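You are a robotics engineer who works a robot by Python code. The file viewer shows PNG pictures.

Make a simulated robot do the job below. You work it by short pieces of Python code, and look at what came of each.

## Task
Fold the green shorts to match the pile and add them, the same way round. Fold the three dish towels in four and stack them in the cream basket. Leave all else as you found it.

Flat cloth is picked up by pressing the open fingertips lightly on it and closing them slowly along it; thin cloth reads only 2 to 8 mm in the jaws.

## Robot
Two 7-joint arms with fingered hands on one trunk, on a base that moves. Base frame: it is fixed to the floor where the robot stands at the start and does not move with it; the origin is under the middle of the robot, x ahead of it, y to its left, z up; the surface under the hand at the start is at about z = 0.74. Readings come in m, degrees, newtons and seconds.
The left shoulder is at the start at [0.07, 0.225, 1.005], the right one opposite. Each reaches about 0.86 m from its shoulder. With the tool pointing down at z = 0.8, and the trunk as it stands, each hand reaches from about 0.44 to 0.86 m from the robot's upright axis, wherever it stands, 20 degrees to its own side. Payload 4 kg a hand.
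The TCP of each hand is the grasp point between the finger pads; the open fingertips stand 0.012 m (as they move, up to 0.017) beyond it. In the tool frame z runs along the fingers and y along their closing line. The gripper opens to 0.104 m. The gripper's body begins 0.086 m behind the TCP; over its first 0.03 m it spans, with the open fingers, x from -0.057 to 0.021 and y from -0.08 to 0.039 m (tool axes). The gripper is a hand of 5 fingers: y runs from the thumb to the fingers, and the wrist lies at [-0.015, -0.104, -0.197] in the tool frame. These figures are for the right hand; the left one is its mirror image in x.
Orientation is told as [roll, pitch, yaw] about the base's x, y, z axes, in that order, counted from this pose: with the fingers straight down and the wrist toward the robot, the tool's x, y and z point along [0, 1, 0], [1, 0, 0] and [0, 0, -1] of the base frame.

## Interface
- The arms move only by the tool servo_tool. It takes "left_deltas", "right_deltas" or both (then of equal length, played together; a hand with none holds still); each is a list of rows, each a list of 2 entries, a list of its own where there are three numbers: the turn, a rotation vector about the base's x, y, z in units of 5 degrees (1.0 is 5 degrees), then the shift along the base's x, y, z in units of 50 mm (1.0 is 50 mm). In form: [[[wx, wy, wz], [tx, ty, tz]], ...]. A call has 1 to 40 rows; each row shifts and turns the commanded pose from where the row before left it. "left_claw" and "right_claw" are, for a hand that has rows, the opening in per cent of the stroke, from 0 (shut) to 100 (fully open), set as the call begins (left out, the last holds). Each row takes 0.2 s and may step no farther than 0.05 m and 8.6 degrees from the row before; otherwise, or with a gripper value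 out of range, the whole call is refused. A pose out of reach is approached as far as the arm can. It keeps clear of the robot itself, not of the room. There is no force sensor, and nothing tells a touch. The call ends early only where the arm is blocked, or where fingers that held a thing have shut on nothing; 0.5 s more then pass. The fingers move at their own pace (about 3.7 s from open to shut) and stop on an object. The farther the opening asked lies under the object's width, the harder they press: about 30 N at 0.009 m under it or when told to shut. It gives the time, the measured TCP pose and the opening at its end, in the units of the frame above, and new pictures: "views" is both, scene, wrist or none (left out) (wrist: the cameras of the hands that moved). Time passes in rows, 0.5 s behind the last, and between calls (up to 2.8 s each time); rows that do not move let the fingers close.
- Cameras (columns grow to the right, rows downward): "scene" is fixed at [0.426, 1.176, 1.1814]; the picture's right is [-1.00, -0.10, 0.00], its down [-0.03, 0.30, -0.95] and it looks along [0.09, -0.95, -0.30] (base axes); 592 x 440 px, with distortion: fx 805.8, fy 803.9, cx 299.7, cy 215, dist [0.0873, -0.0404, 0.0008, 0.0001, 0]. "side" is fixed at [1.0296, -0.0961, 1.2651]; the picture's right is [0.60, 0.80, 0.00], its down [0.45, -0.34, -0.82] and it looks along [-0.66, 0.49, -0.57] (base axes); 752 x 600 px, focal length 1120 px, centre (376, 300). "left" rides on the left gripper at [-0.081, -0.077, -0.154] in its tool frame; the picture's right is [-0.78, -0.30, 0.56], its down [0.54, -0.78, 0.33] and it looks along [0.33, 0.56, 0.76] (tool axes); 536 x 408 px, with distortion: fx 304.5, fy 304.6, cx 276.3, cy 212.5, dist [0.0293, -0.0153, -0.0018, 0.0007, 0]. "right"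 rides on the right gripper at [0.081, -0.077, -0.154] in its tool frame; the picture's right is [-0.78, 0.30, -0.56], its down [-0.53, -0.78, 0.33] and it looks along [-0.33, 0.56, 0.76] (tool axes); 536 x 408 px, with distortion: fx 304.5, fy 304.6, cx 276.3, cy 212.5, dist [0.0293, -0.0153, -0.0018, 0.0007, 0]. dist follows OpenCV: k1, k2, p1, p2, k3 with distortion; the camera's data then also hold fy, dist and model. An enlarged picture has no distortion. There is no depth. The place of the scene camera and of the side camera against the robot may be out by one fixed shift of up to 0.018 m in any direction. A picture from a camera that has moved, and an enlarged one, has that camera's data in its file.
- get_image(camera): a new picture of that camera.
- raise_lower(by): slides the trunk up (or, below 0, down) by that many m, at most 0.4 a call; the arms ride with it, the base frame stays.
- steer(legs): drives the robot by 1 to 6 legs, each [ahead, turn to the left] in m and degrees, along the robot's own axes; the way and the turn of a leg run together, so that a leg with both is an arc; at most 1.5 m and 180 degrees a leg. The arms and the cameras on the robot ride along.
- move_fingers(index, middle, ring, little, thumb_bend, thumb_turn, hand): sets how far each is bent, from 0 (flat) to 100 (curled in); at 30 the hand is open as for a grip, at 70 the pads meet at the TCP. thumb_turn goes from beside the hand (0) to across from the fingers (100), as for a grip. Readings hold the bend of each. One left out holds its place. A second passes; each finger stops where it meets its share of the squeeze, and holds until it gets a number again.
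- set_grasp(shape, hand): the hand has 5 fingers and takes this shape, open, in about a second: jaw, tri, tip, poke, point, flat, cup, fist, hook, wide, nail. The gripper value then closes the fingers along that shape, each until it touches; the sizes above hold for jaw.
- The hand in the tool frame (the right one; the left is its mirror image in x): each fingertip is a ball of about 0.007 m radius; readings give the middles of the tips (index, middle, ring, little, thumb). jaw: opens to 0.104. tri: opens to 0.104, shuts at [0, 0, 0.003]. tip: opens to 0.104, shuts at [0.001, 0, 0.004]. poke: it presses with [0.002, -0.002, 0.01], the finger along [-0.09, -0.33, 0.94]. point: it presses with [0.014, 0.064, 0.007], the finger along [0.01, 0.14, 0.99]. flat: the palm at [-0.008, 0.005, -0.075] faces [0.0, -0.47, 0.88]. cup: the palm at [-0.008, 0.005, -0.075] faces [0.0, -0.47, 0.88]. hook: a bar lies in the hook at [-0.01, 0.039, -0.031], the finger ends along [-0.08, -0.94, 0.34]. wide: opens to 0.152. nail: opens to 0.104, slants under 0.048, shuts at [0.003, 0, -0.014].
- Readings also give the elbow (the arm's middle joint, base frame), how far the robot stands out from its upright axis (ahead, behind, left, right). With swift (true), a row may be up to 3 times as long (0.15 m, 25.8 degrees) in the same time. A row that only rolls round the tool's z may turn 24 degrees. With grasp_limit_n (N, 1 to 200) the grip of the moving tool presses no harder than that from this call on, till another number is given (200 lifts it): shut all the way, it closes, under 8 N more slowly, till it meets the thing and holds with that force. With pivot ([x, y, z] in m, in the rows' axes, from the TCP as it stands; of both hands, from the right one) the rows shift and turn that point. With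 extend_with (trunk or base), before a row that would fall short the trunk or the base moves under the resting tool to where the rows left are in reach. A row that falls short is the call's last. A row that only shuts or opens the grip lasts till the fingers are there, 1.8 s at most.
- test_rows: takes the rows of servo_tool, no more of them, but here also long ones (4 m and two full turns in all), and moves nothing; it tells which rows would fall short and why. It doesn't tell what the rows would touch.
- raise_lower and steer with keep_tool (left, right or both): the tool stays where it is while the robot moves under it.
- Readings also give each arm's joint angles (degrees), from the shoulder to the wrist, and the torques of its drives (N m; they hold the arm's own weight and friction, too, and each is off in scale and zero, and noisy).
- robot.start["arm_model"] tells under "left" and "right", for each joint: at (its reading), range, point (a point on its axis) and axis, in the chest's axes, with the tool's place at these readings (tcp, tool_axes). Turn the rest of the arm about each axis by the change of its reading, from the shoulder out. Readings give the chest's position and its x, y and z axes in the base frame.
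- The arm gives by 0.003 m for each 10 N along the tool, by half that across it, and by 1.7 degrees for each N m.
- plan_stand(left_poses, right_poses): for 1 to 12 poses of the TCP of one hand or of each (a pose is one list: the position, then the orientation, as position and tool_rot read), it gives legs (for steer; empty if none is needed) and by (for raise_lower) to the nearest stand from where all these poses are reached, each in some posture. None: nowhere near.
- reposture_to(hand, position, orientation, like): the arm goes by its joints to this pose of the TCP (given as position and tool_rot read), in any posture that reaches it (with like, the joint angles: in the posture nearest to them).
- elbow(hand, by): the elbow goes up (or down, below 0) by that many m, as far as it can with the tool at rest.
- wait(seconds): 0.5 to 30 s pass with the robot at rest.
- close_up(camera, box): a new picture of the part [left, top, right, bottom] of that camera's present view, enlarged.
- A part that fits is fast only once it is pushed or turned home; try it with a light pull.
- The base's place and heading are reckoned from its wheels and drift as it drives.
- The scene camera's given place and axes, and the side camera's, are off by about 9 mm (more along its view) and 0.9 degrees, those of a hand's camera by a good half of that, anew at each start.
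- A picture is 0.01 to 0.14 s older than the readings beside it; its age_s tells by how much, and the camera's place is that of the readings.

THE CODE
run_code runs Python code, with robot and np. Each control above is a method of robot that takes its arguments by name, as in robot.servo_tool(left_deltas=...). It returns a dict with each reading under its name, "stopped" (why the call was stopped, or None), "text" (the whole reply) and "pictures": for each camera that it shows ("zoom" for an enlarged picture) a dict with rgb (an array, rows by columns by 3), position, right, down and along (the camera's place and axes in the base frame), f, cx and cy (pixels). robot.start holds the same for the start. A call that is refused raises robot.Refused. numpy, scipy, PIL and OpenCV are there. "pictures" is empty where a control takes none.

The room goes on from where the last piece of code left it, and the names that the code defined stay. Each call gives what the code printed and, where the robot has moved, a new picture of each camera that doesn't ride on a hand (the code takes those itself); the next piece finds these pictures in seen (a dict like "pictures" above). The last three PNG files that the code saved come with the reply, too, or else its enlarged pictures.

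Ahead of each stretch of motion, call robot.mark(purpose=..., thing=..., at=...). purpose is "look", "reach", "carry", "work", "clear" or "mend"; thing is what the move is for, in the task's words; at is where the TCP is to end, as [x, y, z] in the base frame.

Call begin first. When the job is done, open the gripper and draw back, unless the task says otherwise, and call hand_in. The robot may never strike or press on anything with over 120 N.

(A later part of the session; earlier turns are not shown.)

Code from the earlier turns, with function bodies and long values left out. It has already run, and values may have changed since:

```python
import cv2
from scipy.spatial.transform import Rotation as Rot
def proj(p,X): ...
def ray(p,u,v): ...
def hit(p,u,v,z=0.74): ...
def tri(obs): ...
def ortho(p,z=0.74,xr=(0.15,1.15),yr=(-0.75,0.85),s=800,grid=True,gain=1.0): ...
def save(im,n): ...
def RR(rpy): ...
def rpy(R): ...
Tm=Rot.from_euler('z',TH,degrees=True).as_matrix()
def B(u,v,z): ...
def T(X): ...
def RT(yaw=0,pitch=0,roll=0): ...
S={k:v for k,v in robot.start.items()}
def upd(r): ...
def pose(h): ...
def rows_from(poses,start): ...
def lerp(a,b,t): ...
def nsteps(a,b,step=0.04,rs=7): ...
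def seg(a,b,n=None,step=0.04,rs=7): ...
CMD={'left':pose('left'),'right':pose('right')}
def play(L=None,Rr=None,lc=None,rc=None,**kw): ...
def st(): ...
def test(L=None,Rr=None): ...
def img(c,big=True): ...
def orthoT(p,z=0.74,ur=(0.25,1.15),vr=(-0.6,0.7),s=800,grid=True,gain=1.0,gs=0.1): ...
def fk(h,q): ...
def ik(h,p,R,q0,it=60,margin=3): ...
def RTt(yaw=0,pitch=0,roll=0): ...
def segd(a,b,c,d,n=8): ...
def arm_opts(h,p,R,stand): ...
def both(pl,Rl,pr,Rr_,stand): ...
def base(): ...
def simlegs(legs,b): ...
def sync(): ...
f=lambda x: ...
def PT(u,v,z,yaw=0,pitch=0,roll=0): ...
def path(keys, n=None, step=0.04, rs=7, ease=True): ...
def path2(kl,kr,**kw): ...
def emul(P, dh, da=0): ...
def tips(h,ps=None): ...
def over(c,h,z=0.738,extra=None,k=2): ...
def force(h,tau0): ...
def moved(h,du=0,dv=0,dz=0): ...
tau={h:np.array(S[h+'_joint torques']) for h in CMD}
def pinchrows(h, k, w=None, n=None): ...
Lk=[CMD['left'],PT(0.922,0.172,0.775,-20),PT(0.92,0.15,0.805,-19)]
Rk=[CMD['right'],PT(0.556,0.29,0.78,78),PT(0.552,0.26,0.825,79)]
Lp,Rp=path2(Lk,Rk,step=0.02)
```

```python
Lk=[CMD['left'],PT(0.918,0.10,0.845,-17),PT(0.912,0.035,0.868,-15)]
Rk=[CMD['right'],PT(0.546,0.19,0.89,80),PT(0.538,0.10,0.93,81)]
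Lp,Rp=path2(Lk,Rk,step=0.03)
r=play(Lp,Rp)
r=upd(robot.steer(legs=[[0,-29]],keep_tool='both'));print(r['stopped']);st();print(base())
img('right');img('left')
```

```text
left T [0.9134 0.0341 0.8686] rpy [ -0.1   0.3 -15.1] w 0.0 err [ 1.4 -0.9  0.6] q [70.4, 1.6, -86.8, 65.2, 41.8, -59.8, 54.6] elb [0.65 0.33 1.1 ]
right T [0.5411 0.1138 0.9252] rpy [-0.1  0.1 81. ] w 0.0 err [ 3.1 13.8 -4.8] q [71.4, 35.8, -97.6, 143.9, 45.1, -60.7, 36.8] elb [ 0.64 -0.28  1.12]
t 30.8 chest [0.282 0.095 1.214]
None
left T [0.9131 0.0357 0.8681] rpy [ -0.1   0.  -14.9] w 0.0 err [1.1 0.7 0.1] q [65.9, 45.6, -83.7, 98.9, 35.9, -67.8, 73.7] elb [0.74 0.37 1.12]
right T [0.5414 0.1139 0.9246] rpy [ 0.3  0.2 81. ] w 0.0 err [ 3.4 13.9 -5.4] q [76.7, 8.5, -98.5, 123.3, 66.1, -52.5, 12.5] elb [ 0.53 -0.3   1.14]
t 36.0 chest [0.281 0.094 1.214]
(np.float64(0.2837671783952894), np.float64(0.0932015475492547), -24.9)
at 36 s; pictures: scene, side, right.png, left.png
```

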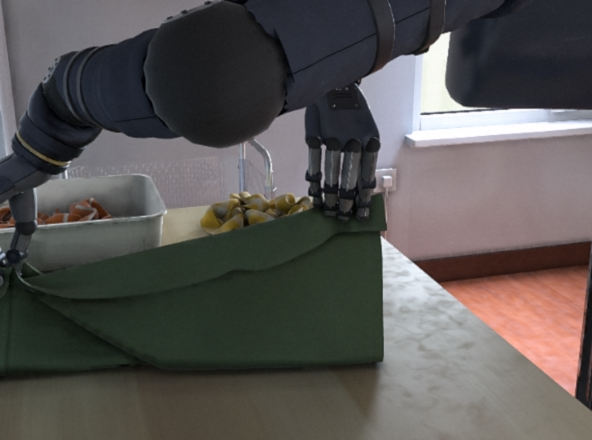

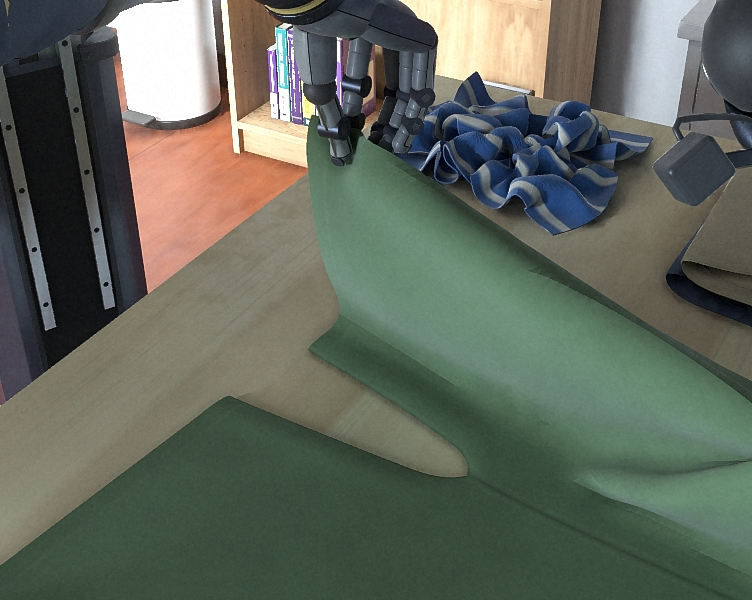

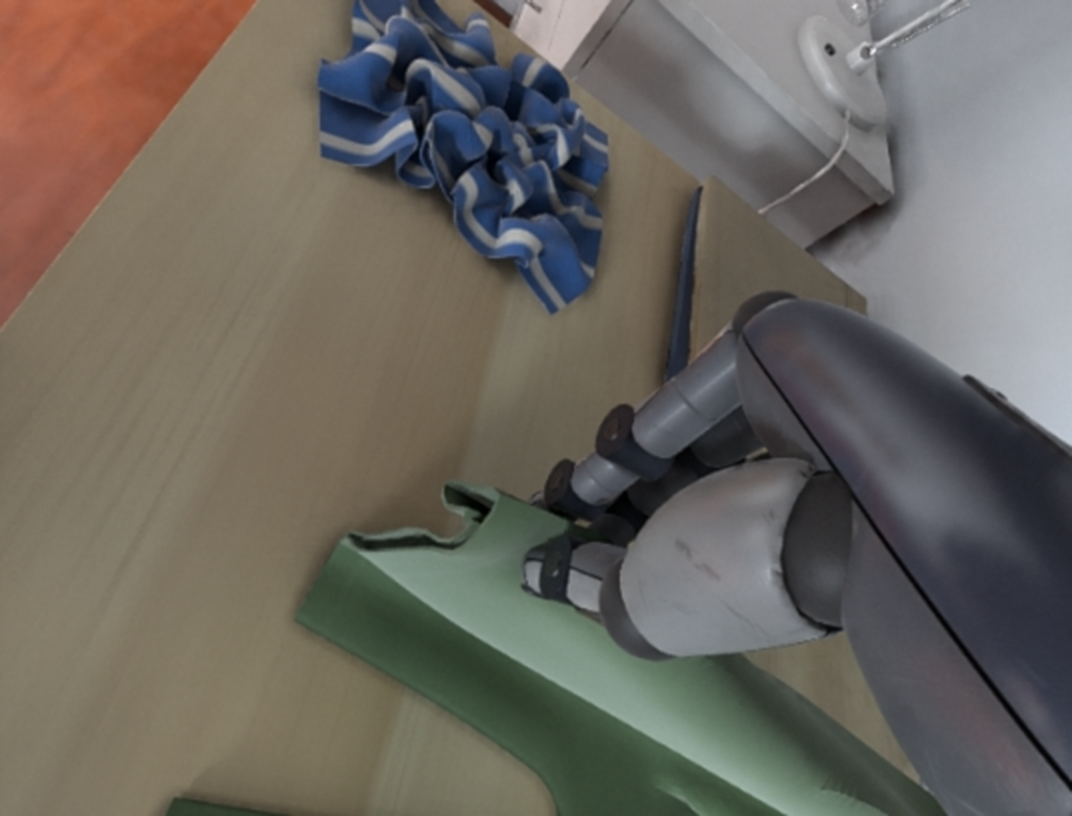

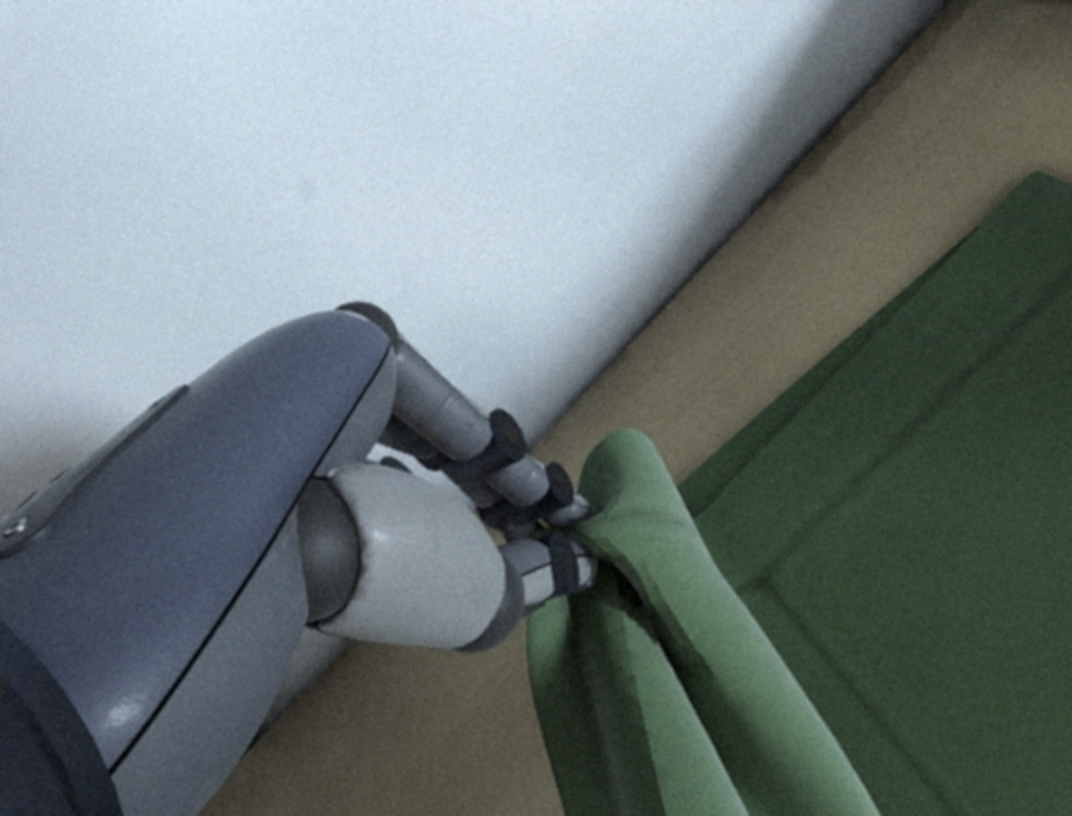

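```python
sync()
def PX(u,v,z,yaw,rx=0,ry=0):
    # yaw first, then tilt about the table's u axis (rx: + = fingertips swing left) and v axis (ry: - = fingertips swing away)
    return (B(u,v,z),Tm@Rot.from_euler('xy',[rx,ry],degrees=True).as_matrix()@RTt(yaw))
Lk=[CMD['left'],PX(0.90,-0.06,0.86,-10,5),PX(0.89,-0.135,0.82,-5,15),PX(0.885,-0.165,0.785,-2,22)]
Rk=[CMD['right'],PX(0.525,0.0,0.935,83,5),PX(0.505,-0.11,0.875,85,20),PX(0.495,-0.18,0.79,87,35)]
Lp,Rp=path2(Lk,Rk,step=0.03);test(Lp,Rp)
```

```text
left hand would fall short: row 14 (row 14: the arm is stretched; short by 0.003 m and 0.0 degrees; the last pose is in reach with the trunk moved by -0.05 m; with extend_with the robot looks for a place from which the rows are in reach)
left fingertips at the last pose, as now bent (base frame): [[0.887, 0.184, 0.778], [0.879, 0.196, 0.785], [0.87, 0.21, 0.794], [0.87, 0.22, 0.812], [0.872, 0.184, 0.781]]
right fingertips at the last pose, as now bent (base frame): [[0.517, 0.026, 0.788], [0.537, 0.032, 0.788], [0.552, 0.033, 0.789], [0.567, 0.033, 0.8], [0.527, 0.017, 0.781]]
at 36 s; pictures: scene, side
```

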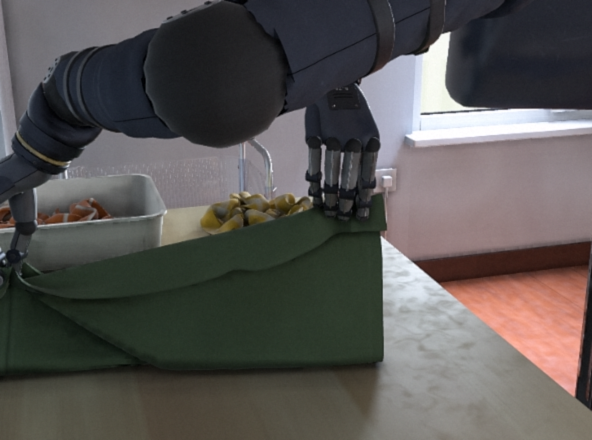

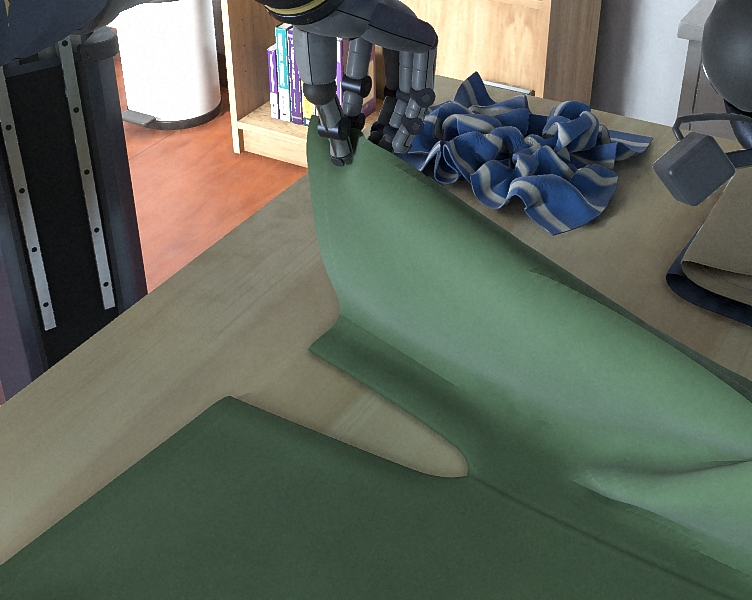

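```python
Lk=[CMD['left'],PX(0.90,-0.06,0.86,-10,3),PX(0.89,-0.135,0.82,-7,8,-5),PX(0.885,-0.165,0.785,-5,12,-8)]
Lp,Rp=path2(Lk,Rk,step=0.03);test(Lp+[PX(0.885,-0.185,0.76,-5,12,-8)],Rp+[PX(0.49,-0.21,0.76,87,35)])
r=play(Lp,Rp)
img('right');img('left')
```

```text
every row is in reach
left fingertips at the last pose, as now bent (base frame): [[0.895, 0.164, 0.754], [0.887, 0.178, 0.759], [0.878, 0.193, 0.765], [0.876, 0.205, 0.781], [0.88, 0.165, 0.755]]
right fingertips at the last pose, as now bent (base frame): [[0.524, -0.003, 0.758], [0.544, 0.003, 0.758], [0.559, 0.003, 0.759], [0.574, 0.003, 0.77], [0.533, -0.013, 0.751]]
left T [ 0.8844 -0.164   0.7849] rpy [12.7 -6.9 -4.8] w 0.0 err [-0.6  1.  -0.1] q [63.0, -4.4, -91.0, 47.0, 22.0, -77.6, 84.1] elb [0.68 0.1  1.06]
right T [ 0.4954 -0.1791  0.7903] rpy [  2.2 -34.7  86.2] w 0.0 err [0.4 0.9 0.3] q [43.2, 57.2, -86.1, 91.5, 145.0, -64.1, -117.4] elb [ 0.26 -0.44  1.07]
t 39.6 chest [0.281 0.095 1.214]
at 40 s; pictures: scene, side, right.png, left.png
```

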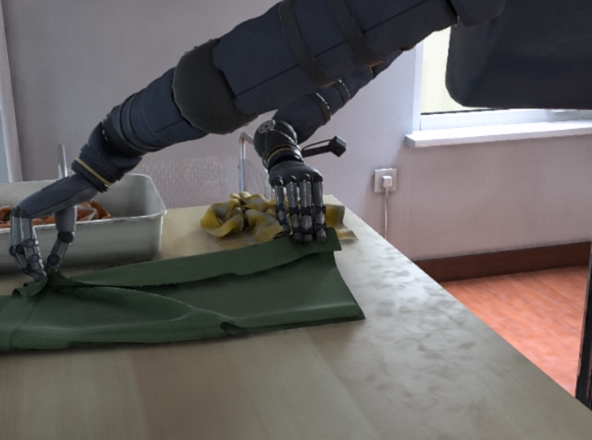

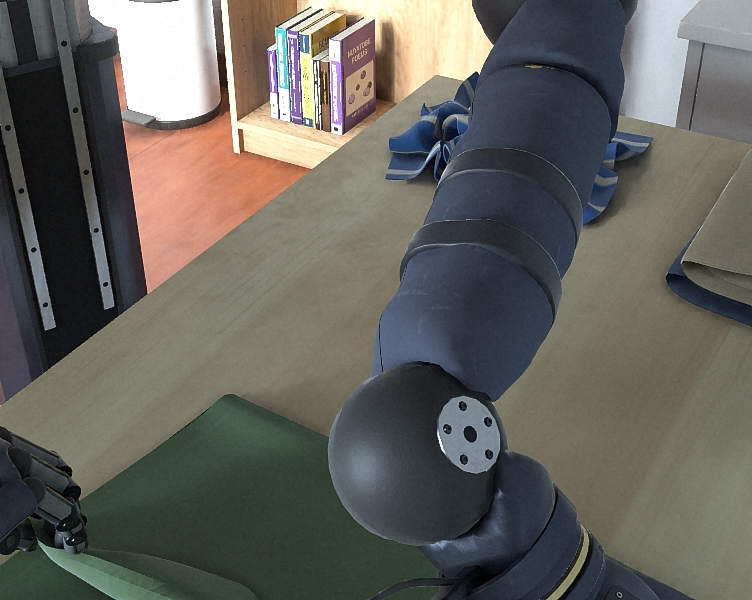

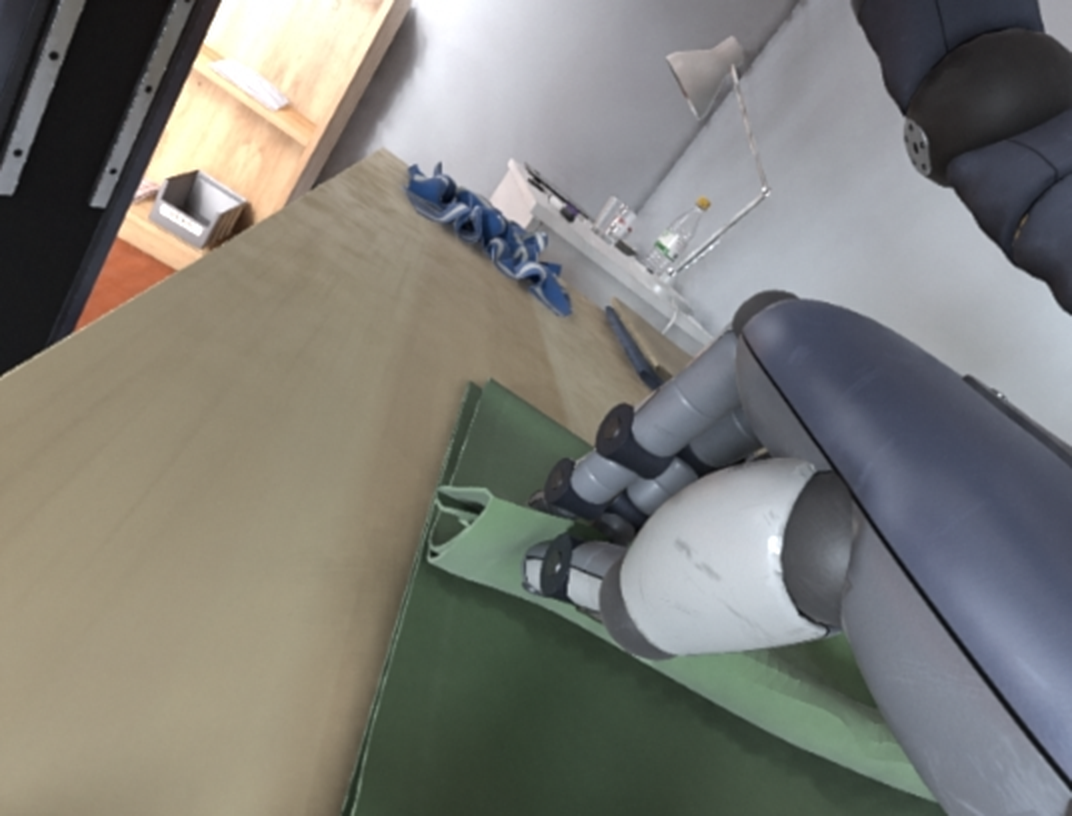

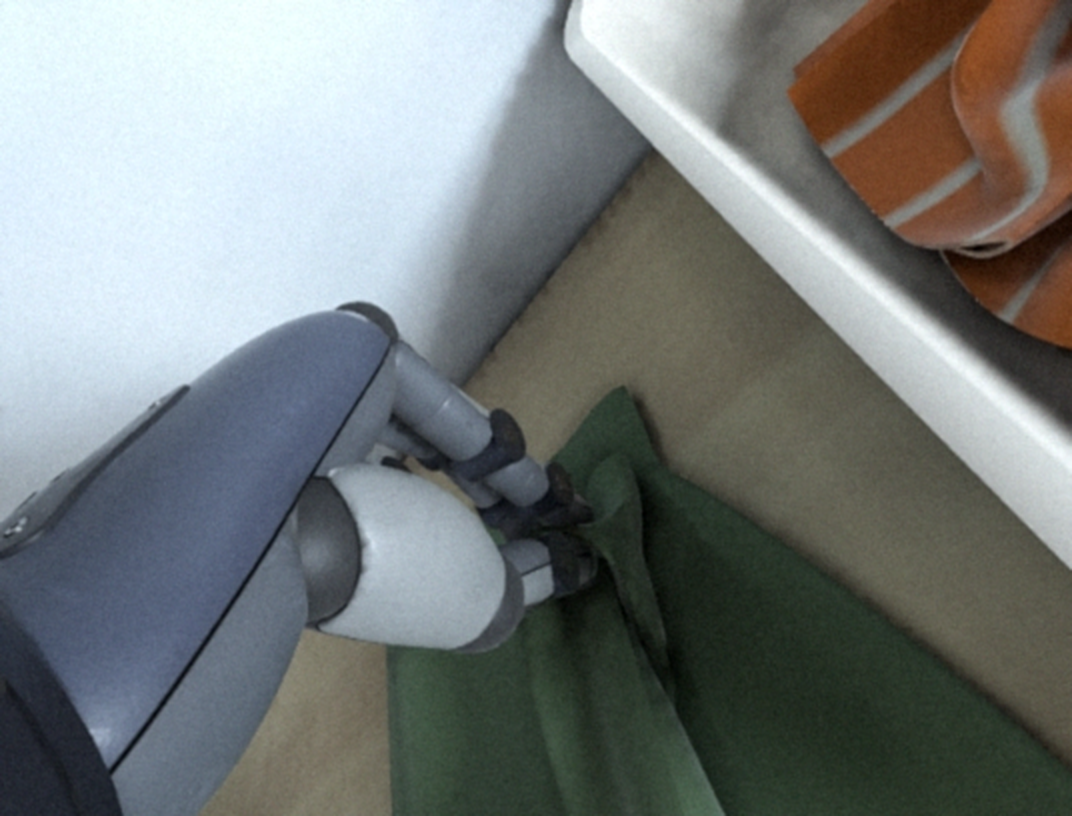

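```python
r=robot.close_up(camera='scene',box=[0,200,200,380]); save(cv2.resize(r['pictures']['zoom']['rgb'],None,fx=1.6,fy=1.6),'z1')
r=robot.close_up(camera='scene',box=[180,200,380,360]); save(cv2.resize(r['pictures']['zoom']['rgb'],None,fx=1.6,fy=1.6),'z2')
r=robot.close_up(camera='side',box=[0,360,340,600]); save(r['pictures']['zoom']['rgb'],'z3')
```

```text
at 40 s; pictures: z1.png, z2.png, z3.png
```

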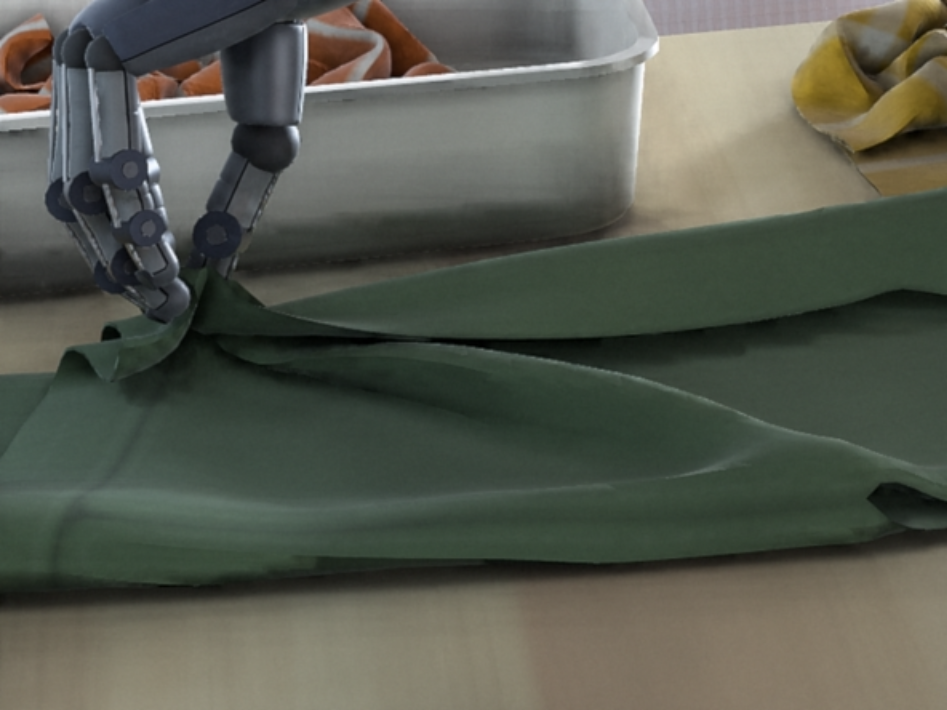

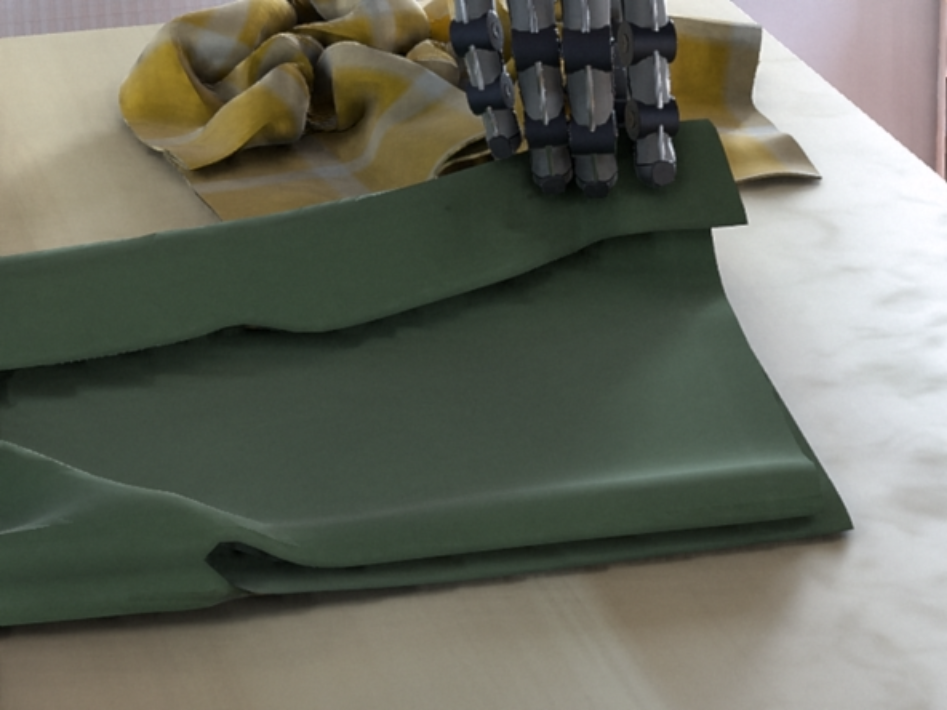

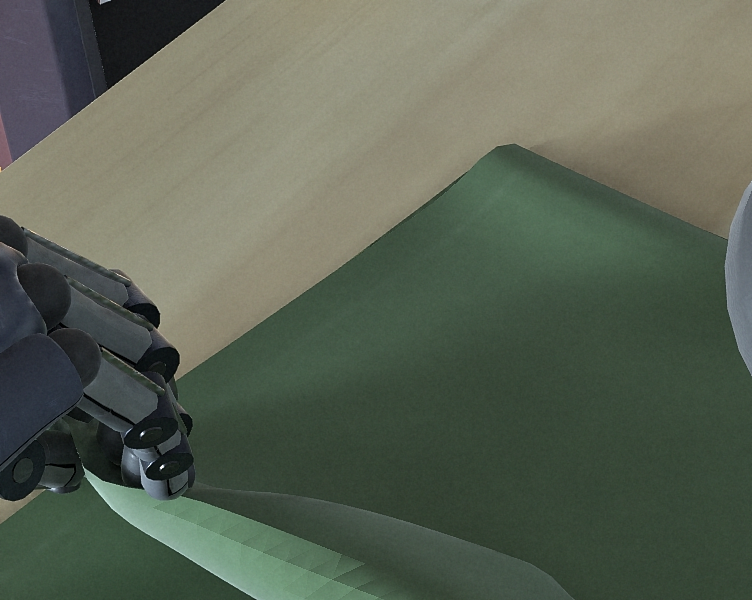

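```python
Lp,Rp=path2([CMD['left'],PX(0.887,-0.18,0.768,-5,12,-8)],[CMD['right'],PX(0.492,-0.2,0.77,87,35)],step=0.012)
play(Lp,Rp)
robot.mark(purpose='clear',thing='green shorts',at=[float(x) for x in B(0.49,-0.28,0.80)])
Lk=[CMD['left'],PX(0.897,-0.182,0.770,-5,10,-5),PX(0.908,-0.19,0.774,-5,6,0),PX(0.908,-0.215,0.785,-5,0,0)]
Rk=[CMD['right'],PX(0.492,-0.206,0.772,87,25),PX(0.492,-0.24,0.774,87,10),PX(0.492,-0.278,0.778,87,0)]
Lp=seg(Lk[0],Lk[1],4)+seg(Lk[1],Lk[2],4)+seg(Lk[2],Lk[3],4);Rp=seg(Rk[0],Rk[1],4)+seg(Rk[1],Rk[2],4)+seg(Rk[2],Rk[3],4)
play(Lp,Rp,lc=42,rc=25)
img('right');img('left')
r=robot.close_up(camera='scene',box=[0,160,380,380]); save(cv2.resize(r['pictures']['zoom']['rgb'],None,fx=2,fy=2),'z1')
```

```text
left T [ 0.8862 -0.1799  0.7682] rpy [12.7 -6.8 -4.8] w 0.0 err [-0.8  0.1  0.2] q [61.8, -10.7, -90.9, 34.7, 21.7, -71.8, 82.5] elb [0.66 0.08 1.06]
right T [ 0.4918 -0.1995  0.7696] rpy [  2.1 -34.7  86.2] w 0.0 err [-0.2  0.5 -0.4] q [42.8, 56.0, -87.3, 85.4, 146.6, -67.4, -121.8] elb [ 0.26 -0.43  1.07]
t 41.0 chest [0.281 0.094 1.214]
left T [ 0.907  -0.2156  0.7853] rpy [ 0.1  0.  -5. ] w 0.0321 err [-1.  -0.6  0.3] q [64.2, -11.1, -82.1, 28.1, 28.9, -59.8, 76.3] elb [0.67 0.07 1.08]
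right T [ 0.4917 -0.2783  0.7781] rpy [ 0.   0.  86.9] w 0.0251 err [-0.3 -0.3  0.1] q [59.6, 65.6, -96.6, 104.5, 110.5, -53.1, -90.9] elb [ 0.24 -0.46  1.13]
t 43.9 chest [0.281 0.094 1.213]
at 44 s; pictures: scene, side, right.png, left.png, z1.png
```

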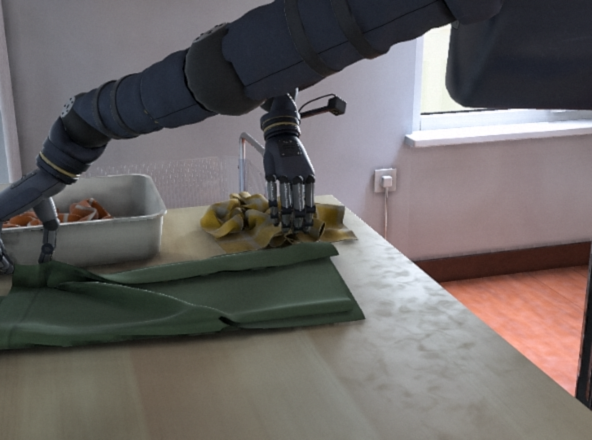

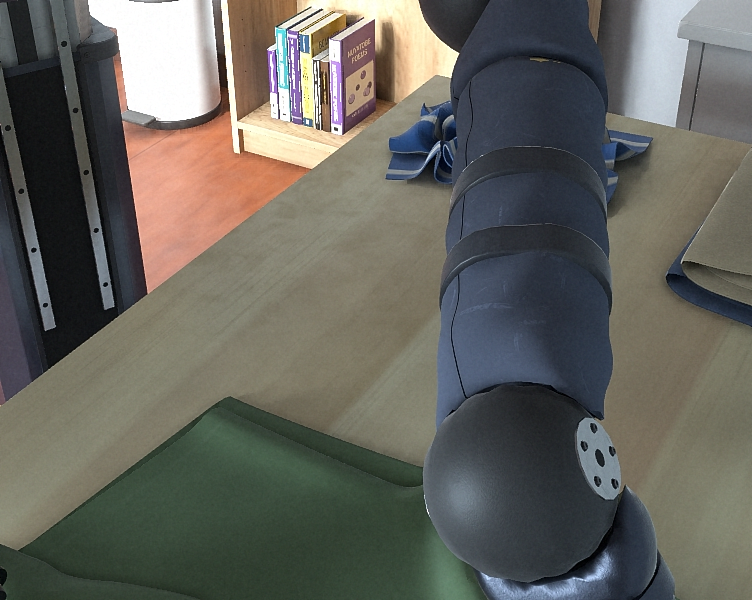

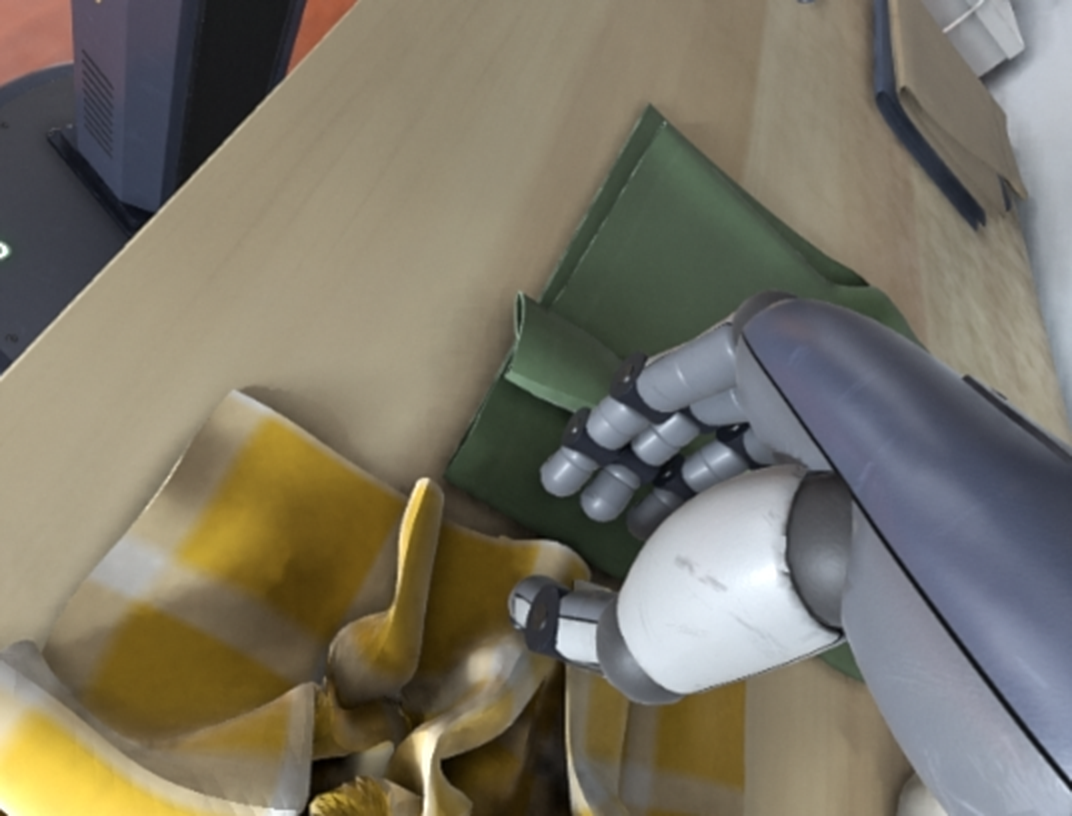

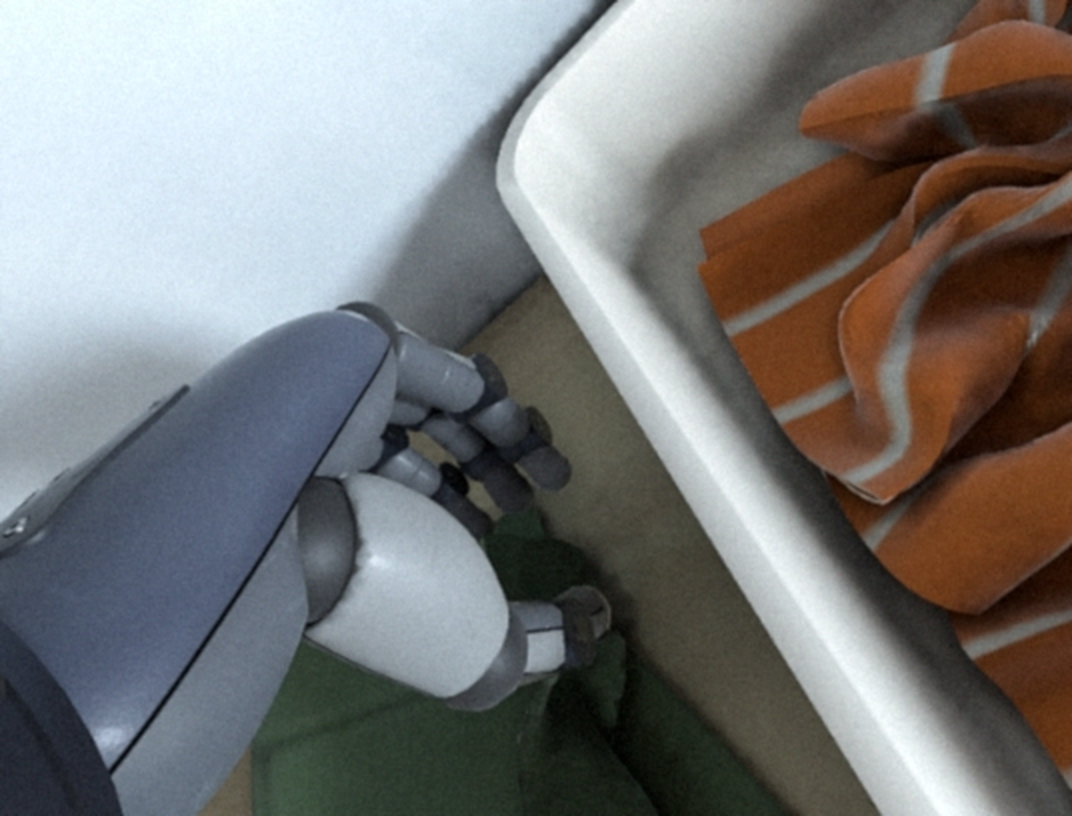

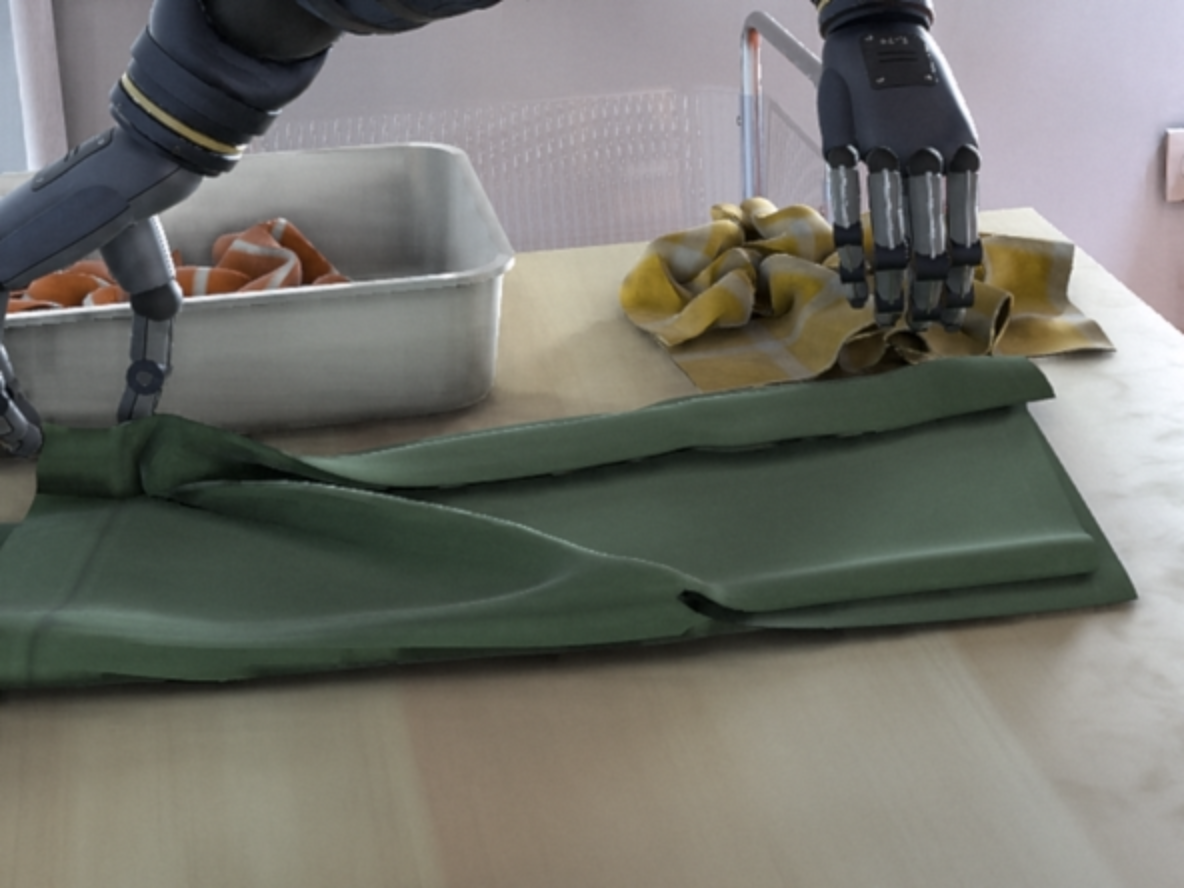

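```python
Lk=[CMD['left'],PX(0.90,-0.21,0.83,-8),PX(0.74,0.04,0.96,-15)]
Rk=[CMD['right'],PX(0.50,-0.28,0.84,75),PX(0.53,-0.27,0.95,10)]
Lp,Rp=path2(Lk,Rk);test(Lp,Rp)
robot.mark(purpose='clear',thing='green shorts',at=[float(x) for x in Rk[-1][0]])
play(Lp,Rp)
a=img('right');b=img('left');c=img('side',False)
save(np.hstack([orthoT(q,0.748,(0.4,1.05),(-0.35,0.1),1100,gain=1.4) for q in (a,b,c)]),'o1')
```

```text
every row is in reach
left fingertips at the last pose, as now bent (base frame): [[0.691, 0.317, 0.956], [0.69, 0.334, 0.956], [0.682, 0.349, 0.96], [0.682, 0.365, 0.972], [0.643, 0.317, 0.957]]
right fingertips at the last pose, as now bent (base frame): [[0.606, -0.031, 0.946], [0.615, -0.046, 0.946], [0.625, -0.059, 0.95], [0.634, -0.071, 0.962], [0.575, -0.058, 0.947]]
left T [0.7393 0.0399 0.9599] rpy [  0.1   0.  -15. ] w 0.0416 err [-0.7 -0.1 -0.1] q [67.5, 45.8, -79.1, 135.2, 37.8, -100.0, 91.4] elb [0.74 0.37 1.12]
right T [ 0.5293 -0.2695  0.9498] rpy [-0.1  0.  10.1] w 0.0251 err [-0.7  0.5 -0.2] q [69.8, 82.7, -85.7, 141.1, 57.0, -49.2, 32.2] elb [ 0.16 -0.46  1.19]
t 47.6 chest [0.281 0.094 1.214]
at 48 s; pictures: scene, side, right.png, left.png, o1.png
```

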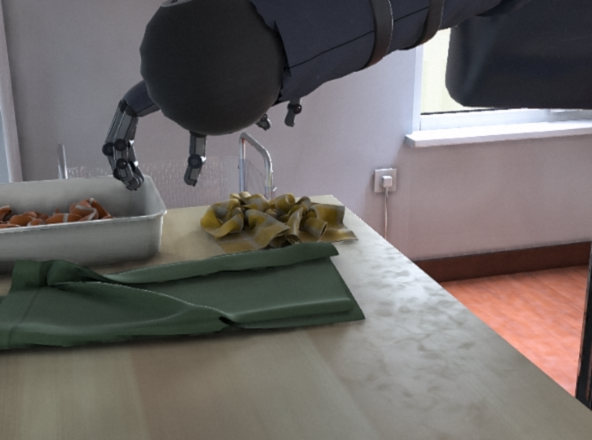

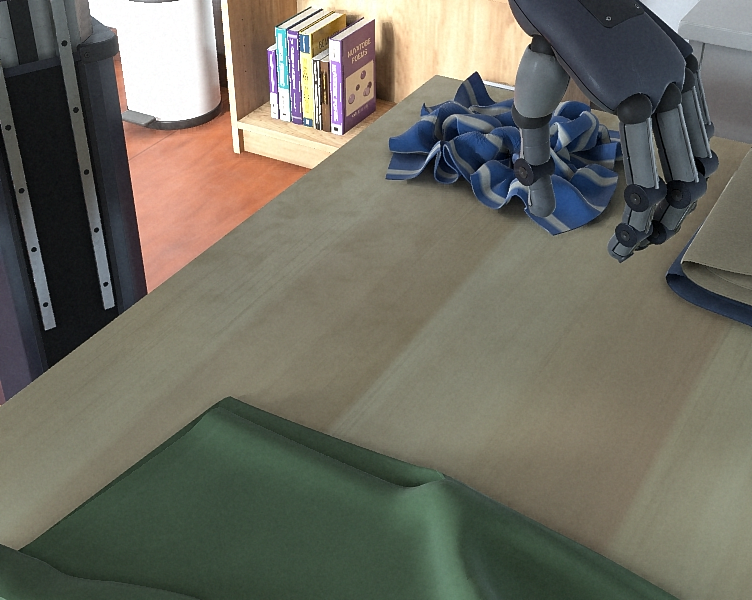

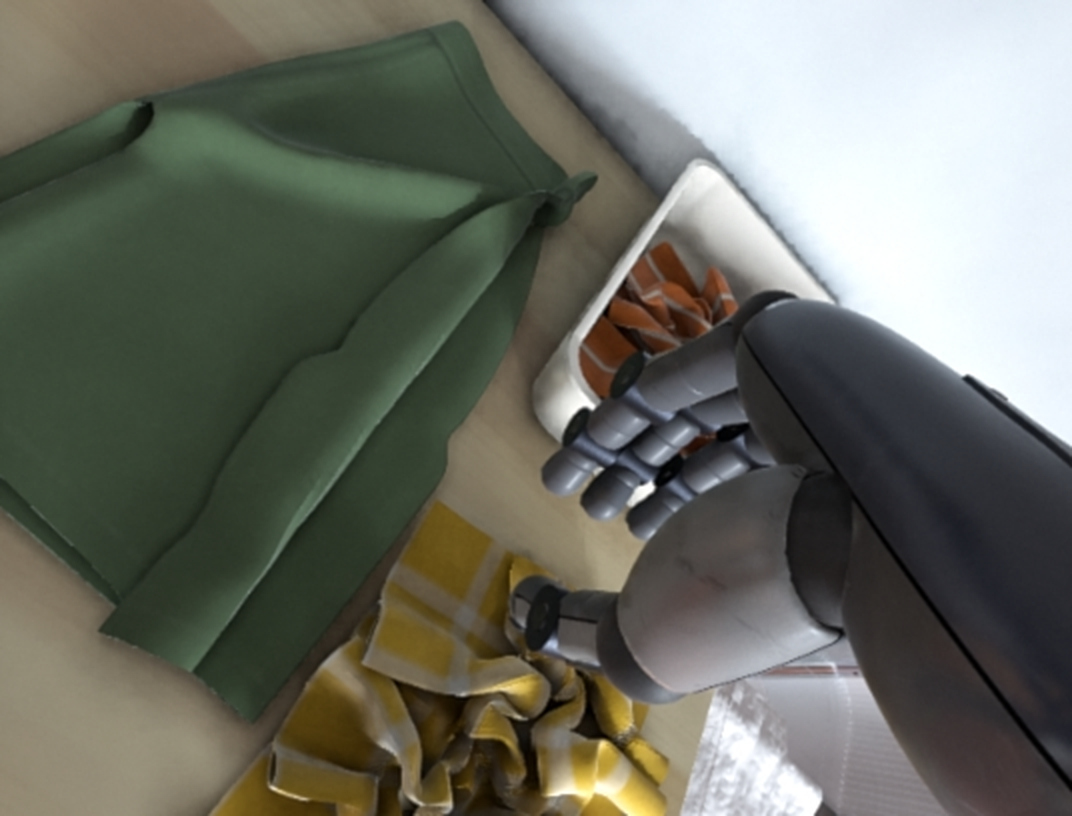

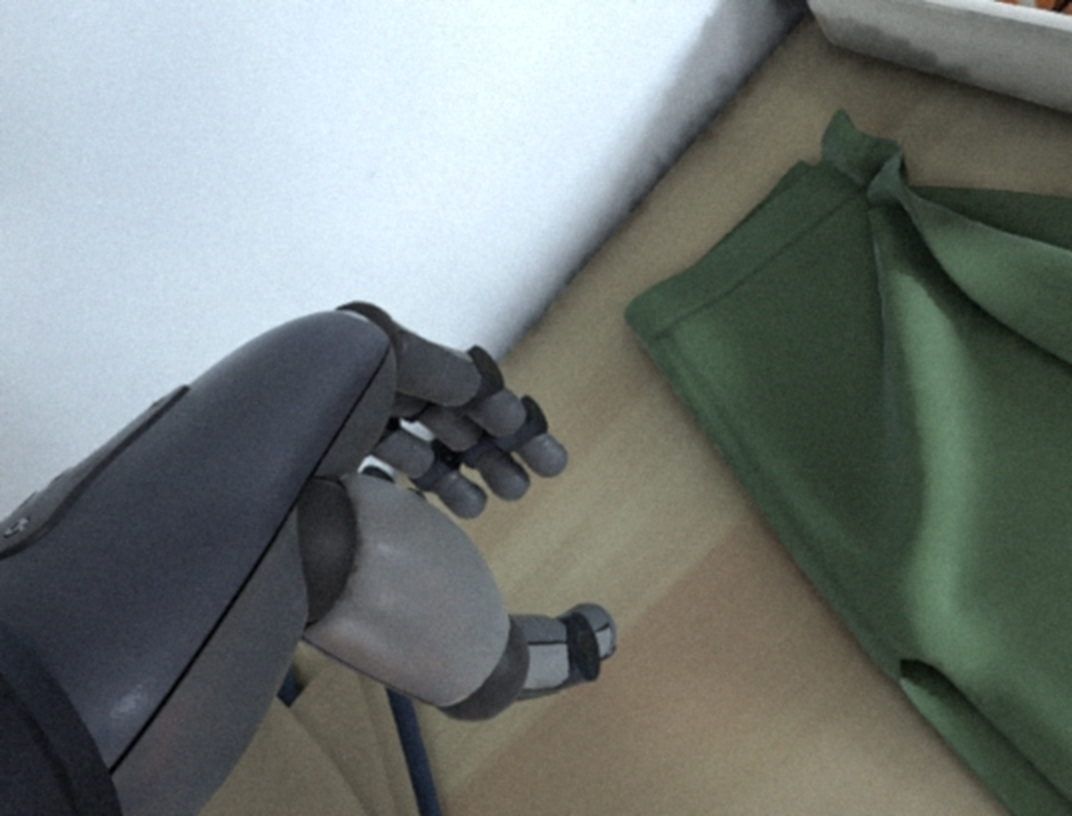

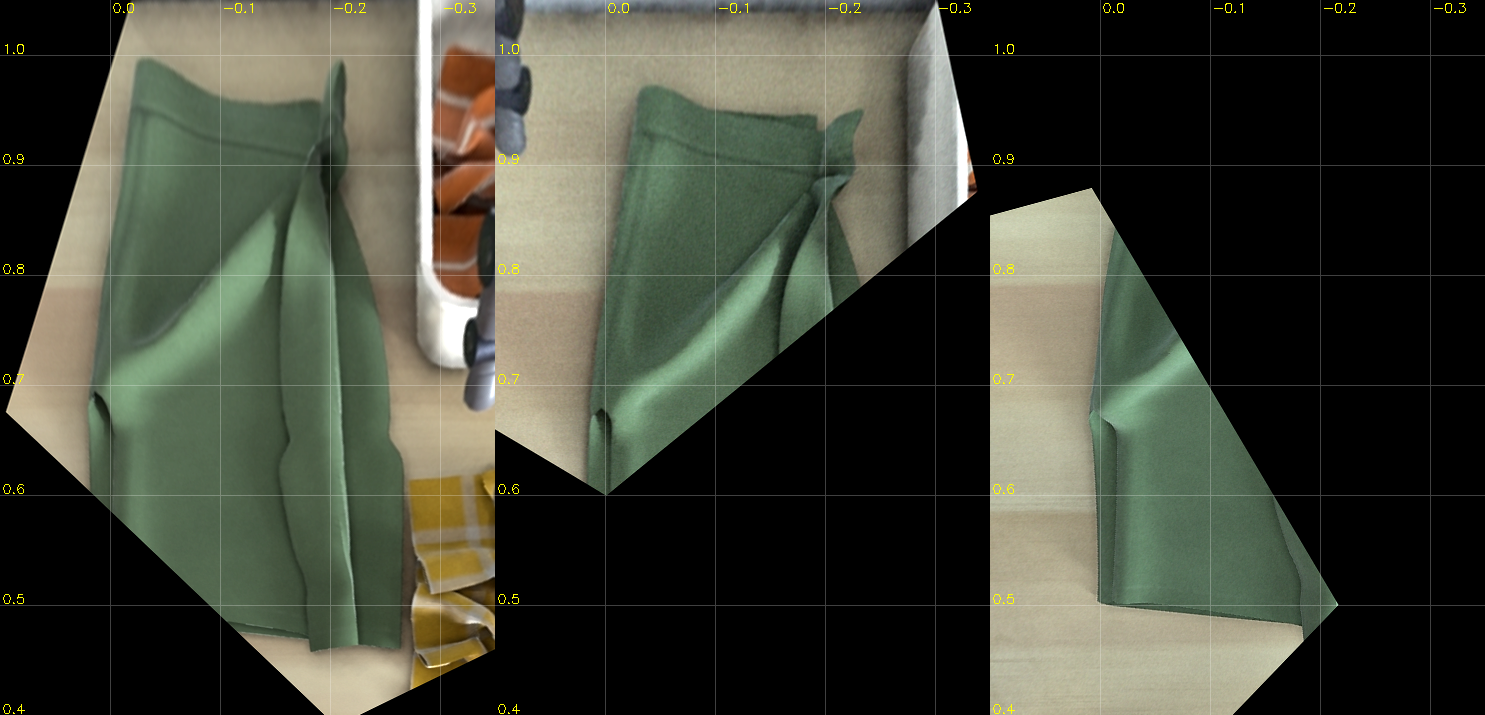

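```python
Lk=[CMD['left'],PX(0.765,-0.07,0.83,2),PX(0.765,-0.125,0.765,5)]
Rk=[CMD['right'],PX(0.54,-0.15,0.84,-2),PX(0.54,-0.125,0.765,-5)]
Lp,Rp=path2(Lk,Rk,step=0.03)
L2=seg(Lk[-1],PX(0.765,-0.14,0.7625,5),2)+seg(PX(0.765,-0.14,0.7625,5),PX(0.765,-0.19,0.762,5),4)
R2=seg(Rk[-1],PX(0.54,-0.14,0.7615,-5),2)+seg(PX(0.54,-0.14,0.7615,-5),PX(0.537,-0.2,0.761,-5),4)
test(Lp+L2+[PX(0.765,-0.24,0.762,5)],Rp+R2+[PX(0.535,-0.265,0.761,-5)])
robot.mark(purpose='mend',thing='green shorts',at=[float(x) for x in B(0.535,-0.265,0.761)])
play(Lp+L2,Rp+R2,lc=90,rc=90)
img('right');img('left')
r=robot.close_up(camera='scene',box=[0,160,380,380]); save(cv2.resize(r['pictures']['zoom']['rgb'],None,fx=2,fy=2),'z1')
```

```text
right hand would fall short: row 3, 4 (row 3: joint 4 at its end (1 is at the shoulder); short by 0.026 m and 2.0 degrees; another posture of the arm reaches the last pose; with extend_with the robot looks for a place from which the rows are in reach)
left fingertips at the last pose, as now bent (base frame): [[0.827, 0.079, 0.759], [0.819, 0.094, 0.759], [0.812, 0.108, 0.763], [0.806, 0.123, 0.776], [0.772, 0.057, 0.76]]
right fingertips at the last pose, as now bent (base frame): [[0.612, -0.029, 0.757], [0.617, -0.045, 0.757], [0.623, -0.06, 0.761], [0.629, -0.075, 0.773], [0.575, -0.047, 0.758]]
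left T [ 0.7532 -0.003   0.9096] rpy [ 0.2 -0.3 -8.7] w 0.0945 err [-11.8 187.  147.6] q [63.9, 36.2, -83.6, 123.6, 30.5, -100.3, 97.2] elb [0.74 0.32 1.09]
right T [ 0.5337 -0.234   0.9285] rpy [-0.1  0.   7.4] w 0.0937 err [ -3.3 -34.  167.5] q [69.8, 75.4, -92.0, 143.9, 42.5, -54.0, 48.2] elb [ 0.2  -0.46  1.18]
t 48.7 chest [0.281 0.094 1.214]
at 49 s; pictures: scene, side, right.png, left.png, z1.png
```

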